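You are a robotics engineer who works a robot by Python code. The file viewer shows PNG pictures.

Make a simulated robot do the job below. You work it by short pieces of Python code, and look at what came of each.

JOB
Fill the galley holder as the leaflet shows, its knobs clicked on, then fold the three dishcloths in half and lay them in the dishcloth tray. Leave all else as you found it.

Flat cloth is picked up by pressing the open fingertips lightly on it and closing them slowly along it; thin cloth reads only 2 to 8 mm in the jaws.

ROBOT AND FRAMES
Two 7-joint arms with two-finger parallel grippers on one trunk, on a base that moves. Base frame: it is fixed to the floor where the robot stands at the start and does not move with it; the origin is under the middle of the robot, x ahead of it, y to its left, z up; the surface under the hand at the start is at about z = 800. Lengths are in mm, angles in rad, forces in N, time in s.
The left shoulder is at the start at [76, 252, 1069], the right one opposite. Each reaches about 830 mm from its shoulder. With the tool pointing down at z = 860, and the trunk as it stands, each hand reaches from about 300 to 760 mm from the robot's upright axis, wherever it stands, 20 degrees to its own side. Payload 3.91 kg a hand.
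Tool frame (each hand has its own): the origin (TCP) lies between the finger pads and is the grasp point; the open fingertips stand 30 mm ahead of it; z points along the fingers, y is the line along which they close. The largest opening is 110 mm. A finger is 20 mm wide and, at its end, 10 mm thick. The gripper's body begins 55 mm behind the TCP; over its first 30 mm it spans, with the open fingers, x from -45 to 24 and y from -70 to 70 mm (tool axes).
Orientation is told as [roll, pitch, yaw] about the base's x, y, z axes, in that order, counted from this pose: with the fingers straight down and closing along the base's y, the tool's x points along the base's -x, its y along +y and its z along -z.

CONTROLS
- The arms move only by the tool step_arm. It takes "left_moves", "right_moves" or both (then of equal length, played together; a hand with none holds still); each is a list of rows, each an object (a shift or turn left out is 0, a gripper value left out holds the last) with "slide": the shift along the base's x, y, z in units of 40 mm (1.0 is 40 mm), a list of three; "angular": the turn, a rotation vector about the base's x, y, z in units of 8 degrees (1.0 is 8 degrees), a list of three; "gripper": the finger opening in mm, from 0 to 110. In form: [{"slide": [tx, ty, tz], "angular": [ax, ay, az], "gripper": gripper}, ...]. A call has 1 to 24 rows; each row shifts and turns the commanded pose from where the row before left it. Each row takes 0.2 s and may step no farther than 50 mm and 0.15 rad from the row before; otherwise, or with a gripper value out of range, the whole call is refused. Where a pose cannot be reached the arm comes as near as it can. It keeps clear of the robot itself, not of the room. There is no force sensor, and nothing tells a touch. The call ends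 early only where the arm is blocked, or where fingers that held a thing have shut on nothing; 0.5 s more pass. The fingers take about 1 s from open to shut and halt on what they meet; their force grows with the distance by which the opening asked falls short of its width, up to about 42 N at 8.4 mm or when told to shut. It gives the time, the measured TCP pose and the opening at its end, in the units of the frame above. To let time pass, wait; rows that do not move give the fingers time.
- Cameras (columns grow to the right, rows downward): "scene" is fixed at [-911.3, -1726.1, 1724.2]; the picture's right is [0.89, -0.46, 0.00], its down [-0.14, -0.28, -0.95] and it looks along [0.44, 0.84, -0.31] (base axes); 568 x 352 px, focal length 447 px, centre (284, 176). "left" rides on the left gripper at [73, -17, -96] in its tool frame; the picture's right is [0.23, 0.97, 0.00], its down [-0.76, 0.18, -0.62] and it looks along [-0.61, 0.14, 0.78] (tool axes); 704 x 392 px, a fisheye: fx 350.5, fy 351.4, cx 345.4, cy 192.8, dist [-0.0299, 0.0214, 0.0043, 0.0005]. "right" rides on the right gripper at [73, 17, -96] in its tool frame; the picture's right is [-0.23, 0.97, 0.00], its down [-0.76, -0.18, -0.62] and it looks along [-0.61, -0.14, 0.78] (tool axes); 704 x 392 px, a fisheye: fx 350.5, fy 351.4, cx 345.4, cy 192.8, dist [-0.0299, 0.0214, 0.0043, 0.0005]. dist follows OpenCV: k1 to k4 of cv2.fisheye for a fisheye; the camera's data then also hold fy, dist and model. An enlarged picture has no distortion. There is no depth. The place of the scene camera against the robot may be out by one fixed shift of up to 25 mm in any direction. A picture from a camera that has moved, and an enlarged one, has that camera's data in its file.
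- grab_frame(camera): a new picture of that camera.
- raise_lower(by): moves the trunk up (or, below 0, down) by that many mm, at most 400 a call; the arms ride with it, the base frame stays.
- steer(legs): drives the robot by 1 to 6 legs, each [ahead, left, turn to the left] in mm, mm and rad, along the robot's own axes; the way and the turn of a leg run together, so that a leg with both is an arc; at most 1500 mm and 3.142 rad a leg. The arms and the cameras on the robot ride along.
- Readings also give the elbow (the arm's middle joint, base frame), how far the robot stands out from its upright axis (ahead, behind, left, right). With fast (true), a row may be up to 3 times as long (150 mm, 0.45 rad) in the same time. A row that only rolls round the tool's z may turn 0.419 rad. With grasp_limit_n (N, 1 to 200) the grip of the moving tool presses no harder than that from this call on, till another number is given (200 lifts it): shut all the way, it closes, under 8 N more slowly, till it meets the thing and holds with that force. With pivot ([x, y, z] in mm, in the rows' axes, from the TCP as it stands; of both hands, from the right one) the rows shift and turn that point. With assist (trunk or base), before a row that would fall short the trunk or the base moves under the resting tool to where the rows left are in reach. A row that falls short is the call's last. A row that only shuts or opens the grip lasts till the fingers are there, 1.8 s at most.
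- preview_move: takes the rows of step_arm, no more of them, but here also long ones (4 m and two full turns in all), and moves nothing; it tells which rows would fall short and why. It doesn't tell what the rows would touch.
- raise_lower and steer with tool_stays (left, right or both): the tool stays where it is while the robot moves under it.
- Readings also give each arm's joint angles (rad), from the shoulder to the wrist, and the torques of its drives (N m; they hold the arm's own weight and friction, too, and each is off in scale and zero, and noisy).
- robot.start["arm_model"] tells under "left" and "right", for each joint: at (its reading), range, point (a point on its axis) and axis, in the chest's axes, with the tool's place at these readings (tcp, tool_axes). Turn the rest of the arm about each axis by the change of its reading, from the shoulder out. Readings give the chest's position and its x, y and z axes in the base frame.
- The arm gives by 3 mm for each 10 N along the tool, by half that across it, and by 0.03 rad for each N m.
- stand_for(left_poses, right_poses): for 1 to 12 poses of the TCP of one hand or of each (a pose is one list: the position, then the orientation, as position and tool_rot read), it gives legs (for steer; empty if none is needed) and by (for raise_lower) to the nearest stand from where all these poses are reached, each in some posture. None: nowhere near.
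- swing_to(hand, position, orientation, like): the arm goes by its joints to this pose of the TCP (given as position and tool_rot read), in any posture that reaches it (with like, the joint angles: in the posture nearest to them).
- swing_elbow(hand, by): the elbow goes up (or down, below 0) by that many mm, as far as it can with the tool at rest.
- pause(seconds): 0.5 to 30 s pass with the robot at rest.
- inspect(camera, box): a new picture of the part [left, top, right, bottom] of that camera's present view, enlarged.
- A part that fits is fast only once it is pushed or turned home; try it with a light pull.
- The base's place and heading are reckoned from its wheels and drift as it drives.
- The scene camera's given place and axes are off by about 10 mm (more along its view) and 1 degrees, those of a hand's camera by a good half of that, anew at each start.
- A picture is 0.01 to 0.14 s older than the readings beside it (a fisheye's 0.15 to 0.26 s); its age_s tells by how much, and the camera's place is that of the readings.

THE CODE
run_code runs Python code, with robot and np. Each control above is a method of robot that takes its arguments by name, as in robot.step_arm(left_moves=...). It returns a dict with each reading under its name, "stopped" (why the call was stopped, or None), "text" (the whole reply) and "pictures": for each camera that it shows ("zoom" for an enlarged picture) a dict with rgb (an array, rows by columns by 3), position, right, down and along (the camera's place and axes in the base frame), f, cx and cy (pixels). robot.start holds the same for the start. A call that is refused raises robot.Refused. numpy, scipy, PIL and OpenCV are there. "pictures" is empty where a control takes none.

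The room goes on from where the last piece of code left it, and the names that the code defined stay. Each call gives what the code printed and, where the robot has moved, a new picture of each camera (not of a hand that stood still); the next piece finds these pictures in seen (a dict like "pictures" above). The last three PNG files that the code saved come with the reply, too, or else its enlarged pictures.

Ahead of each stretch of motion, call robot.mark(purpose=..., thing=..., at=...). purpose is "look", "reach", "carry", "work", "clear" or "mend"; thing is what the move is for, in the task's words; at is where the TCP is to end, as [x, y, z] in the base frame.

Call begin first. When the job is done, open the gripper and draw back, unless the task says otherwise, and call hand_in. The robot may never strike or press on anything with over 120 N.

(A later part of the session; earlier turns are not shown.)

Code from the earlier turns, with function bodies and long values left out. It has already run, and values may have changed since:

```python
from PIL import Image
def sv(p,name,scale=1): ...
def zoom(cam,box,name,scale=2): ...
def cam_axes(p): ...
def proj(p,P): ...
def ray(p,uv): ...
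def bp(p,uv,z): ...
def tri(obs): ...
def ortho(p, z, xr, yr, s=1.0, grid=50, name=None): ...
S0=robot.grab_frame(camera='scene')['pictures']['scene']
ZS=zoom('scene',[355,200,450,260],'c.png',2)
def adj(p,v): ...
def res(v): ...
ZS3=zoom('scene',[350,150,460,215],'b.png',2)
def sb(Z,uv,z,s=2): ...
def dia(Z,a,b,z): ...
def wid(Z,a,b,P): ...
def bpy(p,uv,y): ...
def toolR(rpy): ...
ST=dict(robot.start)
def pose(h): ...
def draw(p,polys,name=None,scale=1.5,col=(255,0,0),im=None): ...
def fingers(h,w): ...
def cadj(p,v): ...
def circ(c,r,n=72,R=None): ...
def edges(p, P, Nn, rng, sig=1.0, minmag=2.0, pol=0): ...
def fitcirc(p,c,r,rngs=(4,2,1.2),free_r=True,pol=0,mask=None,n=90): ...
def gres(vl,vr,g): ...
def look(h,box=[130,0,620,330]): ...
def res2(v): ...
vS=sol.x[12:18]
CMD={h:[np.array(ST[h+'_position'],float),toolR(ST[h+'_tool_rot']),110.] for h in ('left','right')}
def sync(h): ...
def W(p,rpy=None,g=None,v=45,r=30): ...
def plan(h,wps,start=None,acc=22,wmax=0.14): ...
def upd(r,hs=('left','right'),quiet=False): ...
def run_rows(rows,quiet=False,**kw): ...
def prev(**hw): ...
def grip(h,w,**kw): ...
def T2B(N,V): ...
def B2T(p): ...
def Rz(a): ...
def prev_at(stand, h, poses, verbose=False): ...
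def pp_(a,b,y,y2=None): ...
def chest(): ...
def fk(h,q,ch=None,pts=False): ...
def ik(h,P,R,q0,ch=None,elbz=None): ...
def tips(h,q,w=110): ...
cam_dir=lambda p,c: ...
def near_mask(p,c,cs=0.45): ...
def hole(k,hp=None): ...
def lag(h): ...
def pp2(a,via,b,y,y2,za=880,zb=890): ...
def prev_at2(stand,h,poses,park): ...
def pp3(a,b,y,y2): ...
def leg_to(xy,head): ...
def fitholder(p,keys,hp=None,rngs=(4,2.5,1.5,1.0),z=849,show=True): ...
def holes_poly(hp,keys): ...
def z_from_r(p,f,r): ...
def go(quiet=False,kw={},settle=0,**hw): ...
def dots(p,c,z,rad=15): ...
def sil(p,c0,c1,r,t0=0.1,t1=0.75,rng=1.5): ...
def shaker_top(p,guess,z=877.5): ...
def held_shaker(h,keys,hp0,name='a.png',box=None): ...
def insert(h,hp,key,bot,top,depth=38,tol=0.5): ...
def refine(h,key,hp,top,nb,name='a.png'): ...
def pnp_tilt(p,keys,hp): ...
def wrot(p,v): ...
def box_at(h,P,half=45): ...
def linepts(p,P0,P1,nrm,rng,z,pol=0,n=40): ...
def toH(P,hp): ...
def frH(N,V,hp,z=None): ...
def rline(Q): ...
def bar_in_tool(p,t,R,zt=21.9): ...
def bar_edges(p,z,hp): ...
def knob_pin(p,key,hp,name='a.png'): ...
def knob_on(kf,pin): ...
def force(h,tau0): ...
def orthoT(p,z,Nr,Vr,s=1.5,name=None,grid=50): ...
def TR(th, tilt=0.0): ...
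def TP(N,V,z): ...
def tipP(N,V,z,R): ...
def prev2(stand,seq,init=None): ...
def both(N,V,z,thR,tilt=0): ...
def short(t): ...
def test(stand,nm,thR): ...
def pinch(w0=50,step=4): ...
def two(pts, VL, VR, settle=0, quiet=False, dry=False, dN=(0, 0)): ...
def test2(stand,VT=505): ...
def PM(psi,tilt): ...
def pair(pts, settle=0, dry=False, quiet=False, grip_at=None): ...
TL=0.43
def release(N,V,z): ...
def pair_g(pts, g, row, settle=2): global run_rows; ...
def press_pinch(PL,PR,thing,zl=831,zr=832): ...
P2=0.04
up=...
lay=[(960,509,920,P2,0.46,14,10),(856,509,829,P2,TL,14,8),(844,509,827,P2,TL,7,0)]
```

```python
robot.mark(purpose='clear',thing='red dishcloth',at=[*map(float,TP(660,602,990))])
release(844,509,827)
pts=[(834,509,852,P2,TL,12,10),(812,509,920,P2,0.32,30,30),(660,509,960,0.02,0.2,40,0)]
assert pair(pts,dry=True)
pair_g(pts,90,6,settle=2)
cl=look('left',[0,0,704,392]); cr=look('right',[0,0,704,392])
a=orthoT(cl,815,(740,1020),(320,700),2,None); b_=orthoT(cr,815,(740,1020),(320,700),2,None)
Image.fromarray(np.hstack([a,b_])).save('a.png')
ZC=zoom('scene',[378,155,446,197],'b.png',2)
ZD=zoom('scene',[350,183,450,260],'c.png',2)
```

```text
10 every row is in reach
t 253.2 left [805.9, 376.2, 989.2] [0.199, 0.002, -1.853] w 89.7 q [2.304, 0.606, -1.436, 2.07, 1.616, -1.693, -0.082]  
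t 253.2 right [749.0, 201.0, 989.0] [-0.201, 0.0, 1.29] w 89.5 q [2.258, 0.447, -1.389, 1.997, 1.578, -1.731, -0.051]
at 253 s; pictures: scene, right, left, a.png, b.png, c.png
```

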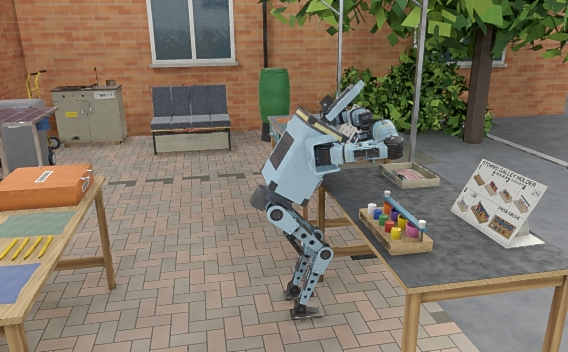

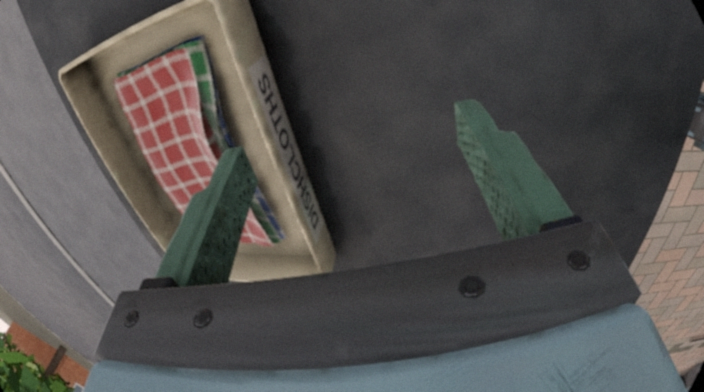

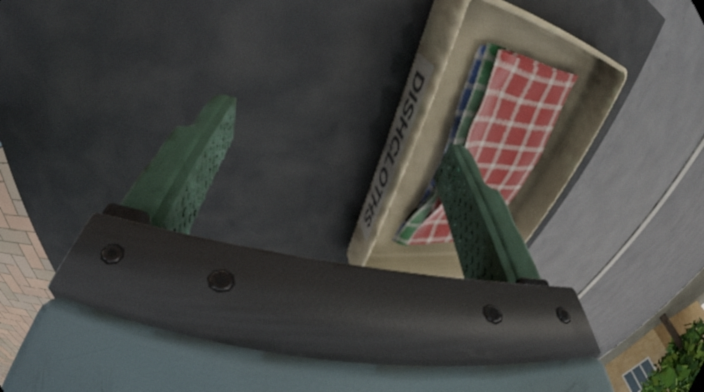

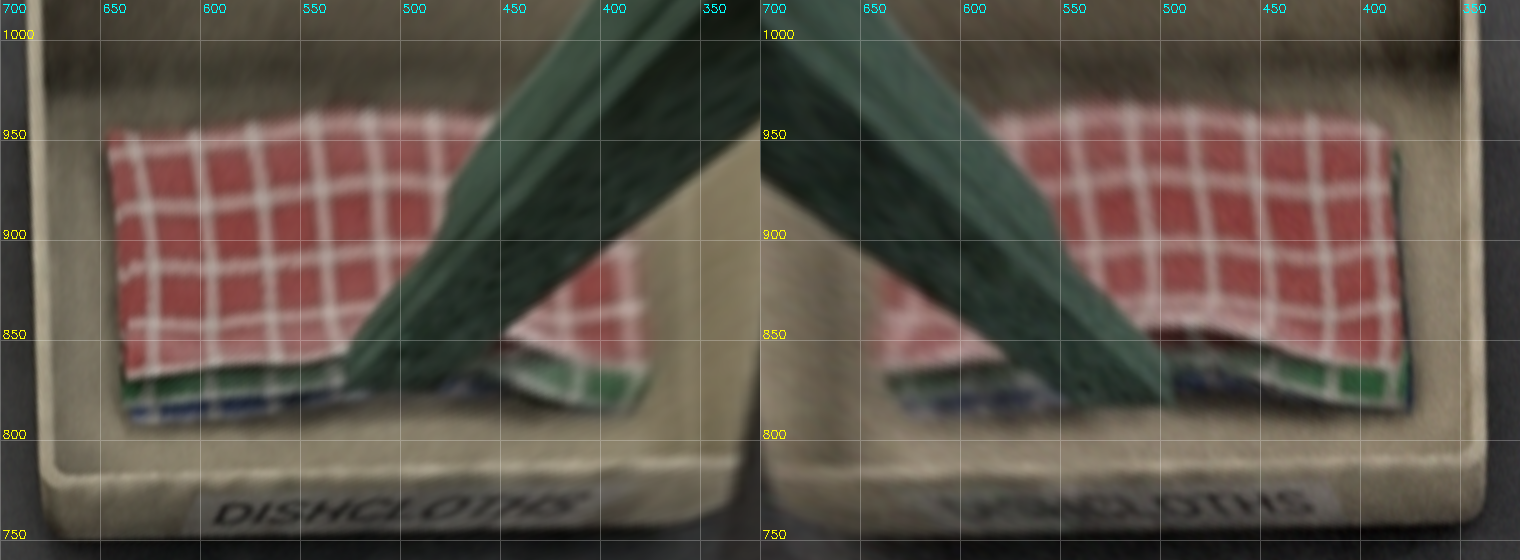

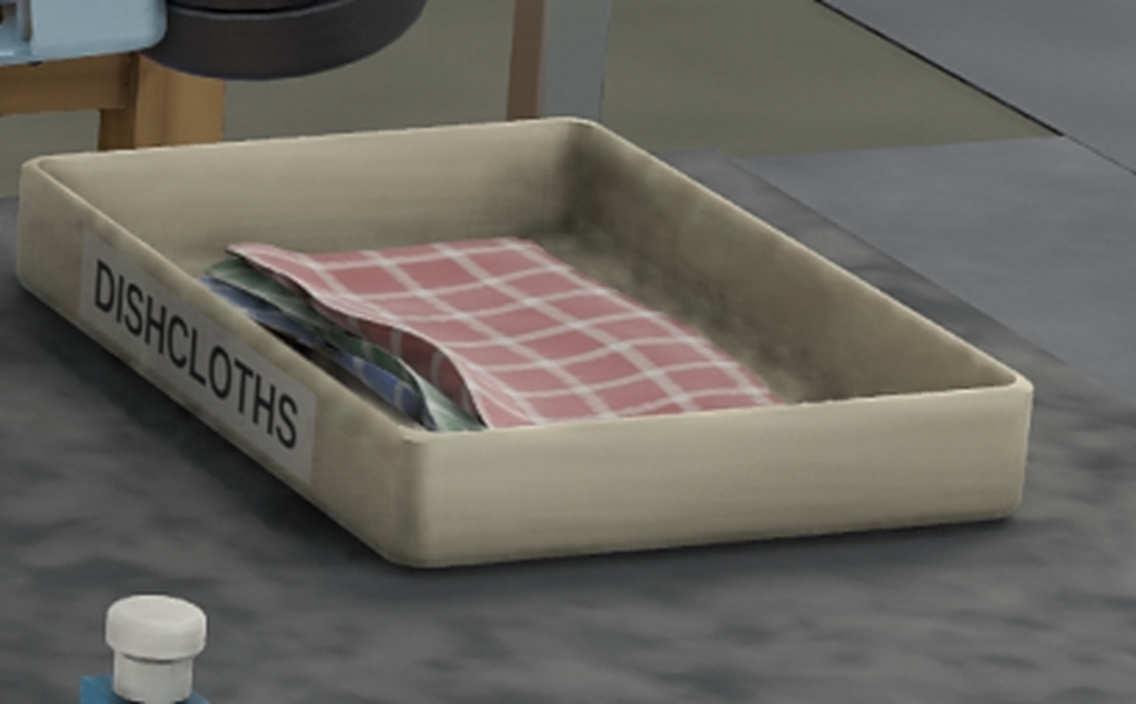

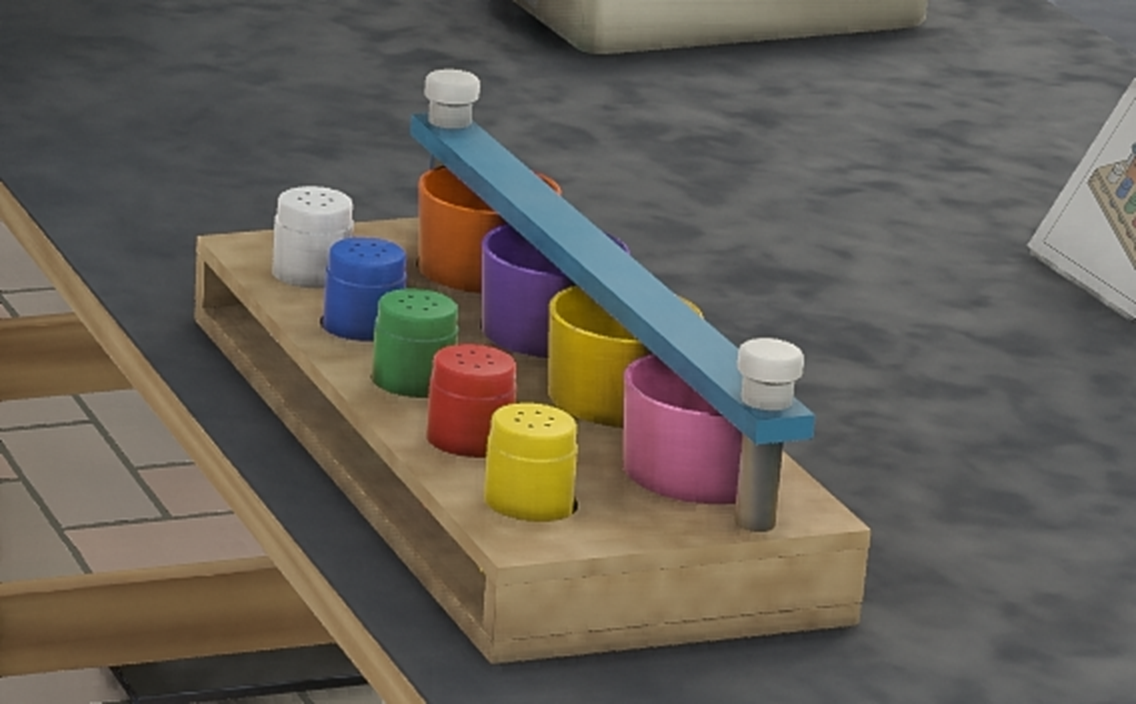

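```python
q=adj(ZC,vS); nv3=np.r_[T2B(1,0),0]
for uv in [(228,247),(310,295),(385,322),(440,346),(485,420)]:
    d=ray(q,np.array(uv)/2); o=q['position']; X=o+d*((838-o@nv3)/(d@nv3)); print(np.round(B2T(X)),round(X[2]))
print('tray corners now',sb(ZC,(20,165),850),sb(ZC,(1032,385),850),'start',sb(ZS3,(302,170),850),sb(ZS3,(927,305),850))
print('holder now',sb(ZD,(495,570),848),sb(ZD,(869,530),848),'start',sb(ZS,(445,529),848),sb(ZS,(926,481),848))
print('leaflet now',sb(ZD,(1031,247),802),'start',sb(ZS3,(1038,638),802))
S1=robot.grab_frame(camera='scene')['pictures']['scene']
Image.fromarray(np.vstack([S0['rgb'],S1['rgb']]).astype(np.uint8)).resize((852,1056)).save('a.png')
```

```text
[838. 672.] 812
[838. 595.] 817
[838. 530.] 827
[838. 483.] 833
[838. 443.] 818
tray corners now [920.9 417.5 850. ] [1056.7   35.   850. ] start [920.1 415.9 850. ] [1056.9   35.2  850. ]
holder now [ 253.3 -483.6  848. ] [ 426.8 -535.6  848. ] start [ 254.9 -481.9  848. ] [ 427.  -536.1  848. ]
leaflet now [ 832.9 -260.2  802. ] start [ 830.4 -261.7  802. ]
at 253 s; pictures: a.png
```

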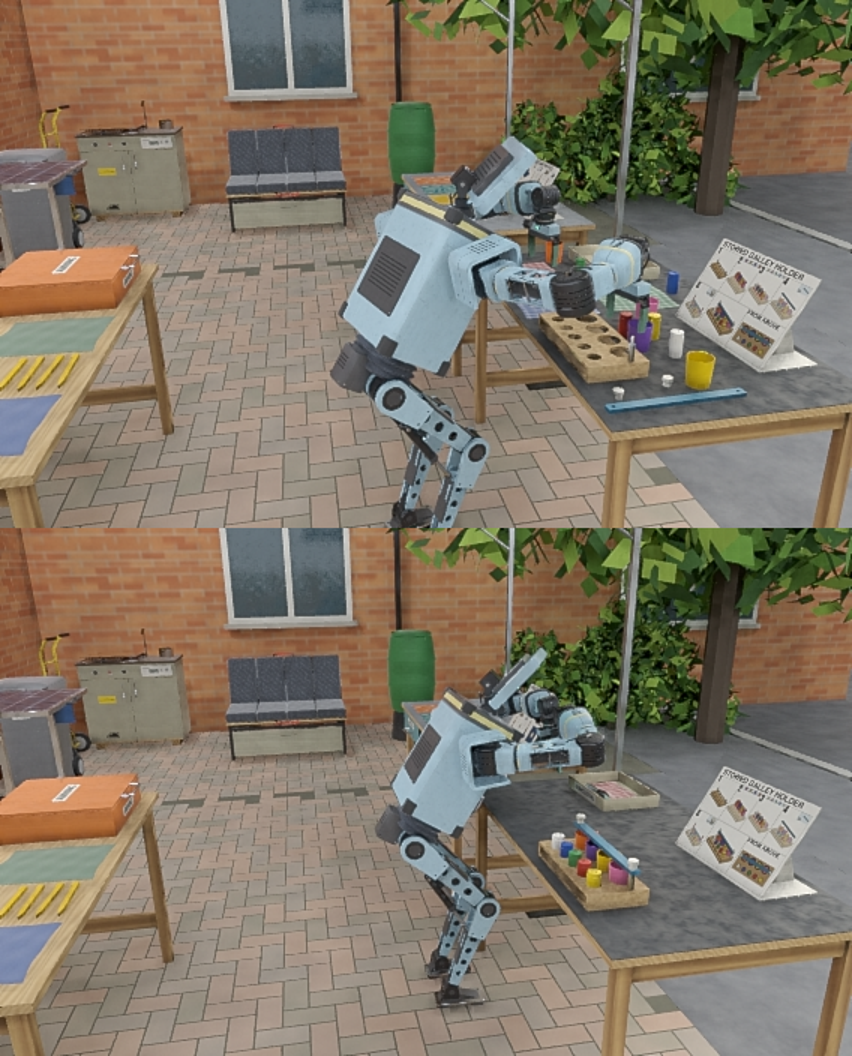

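Request:
hand_in()

```text
Handed in.
```

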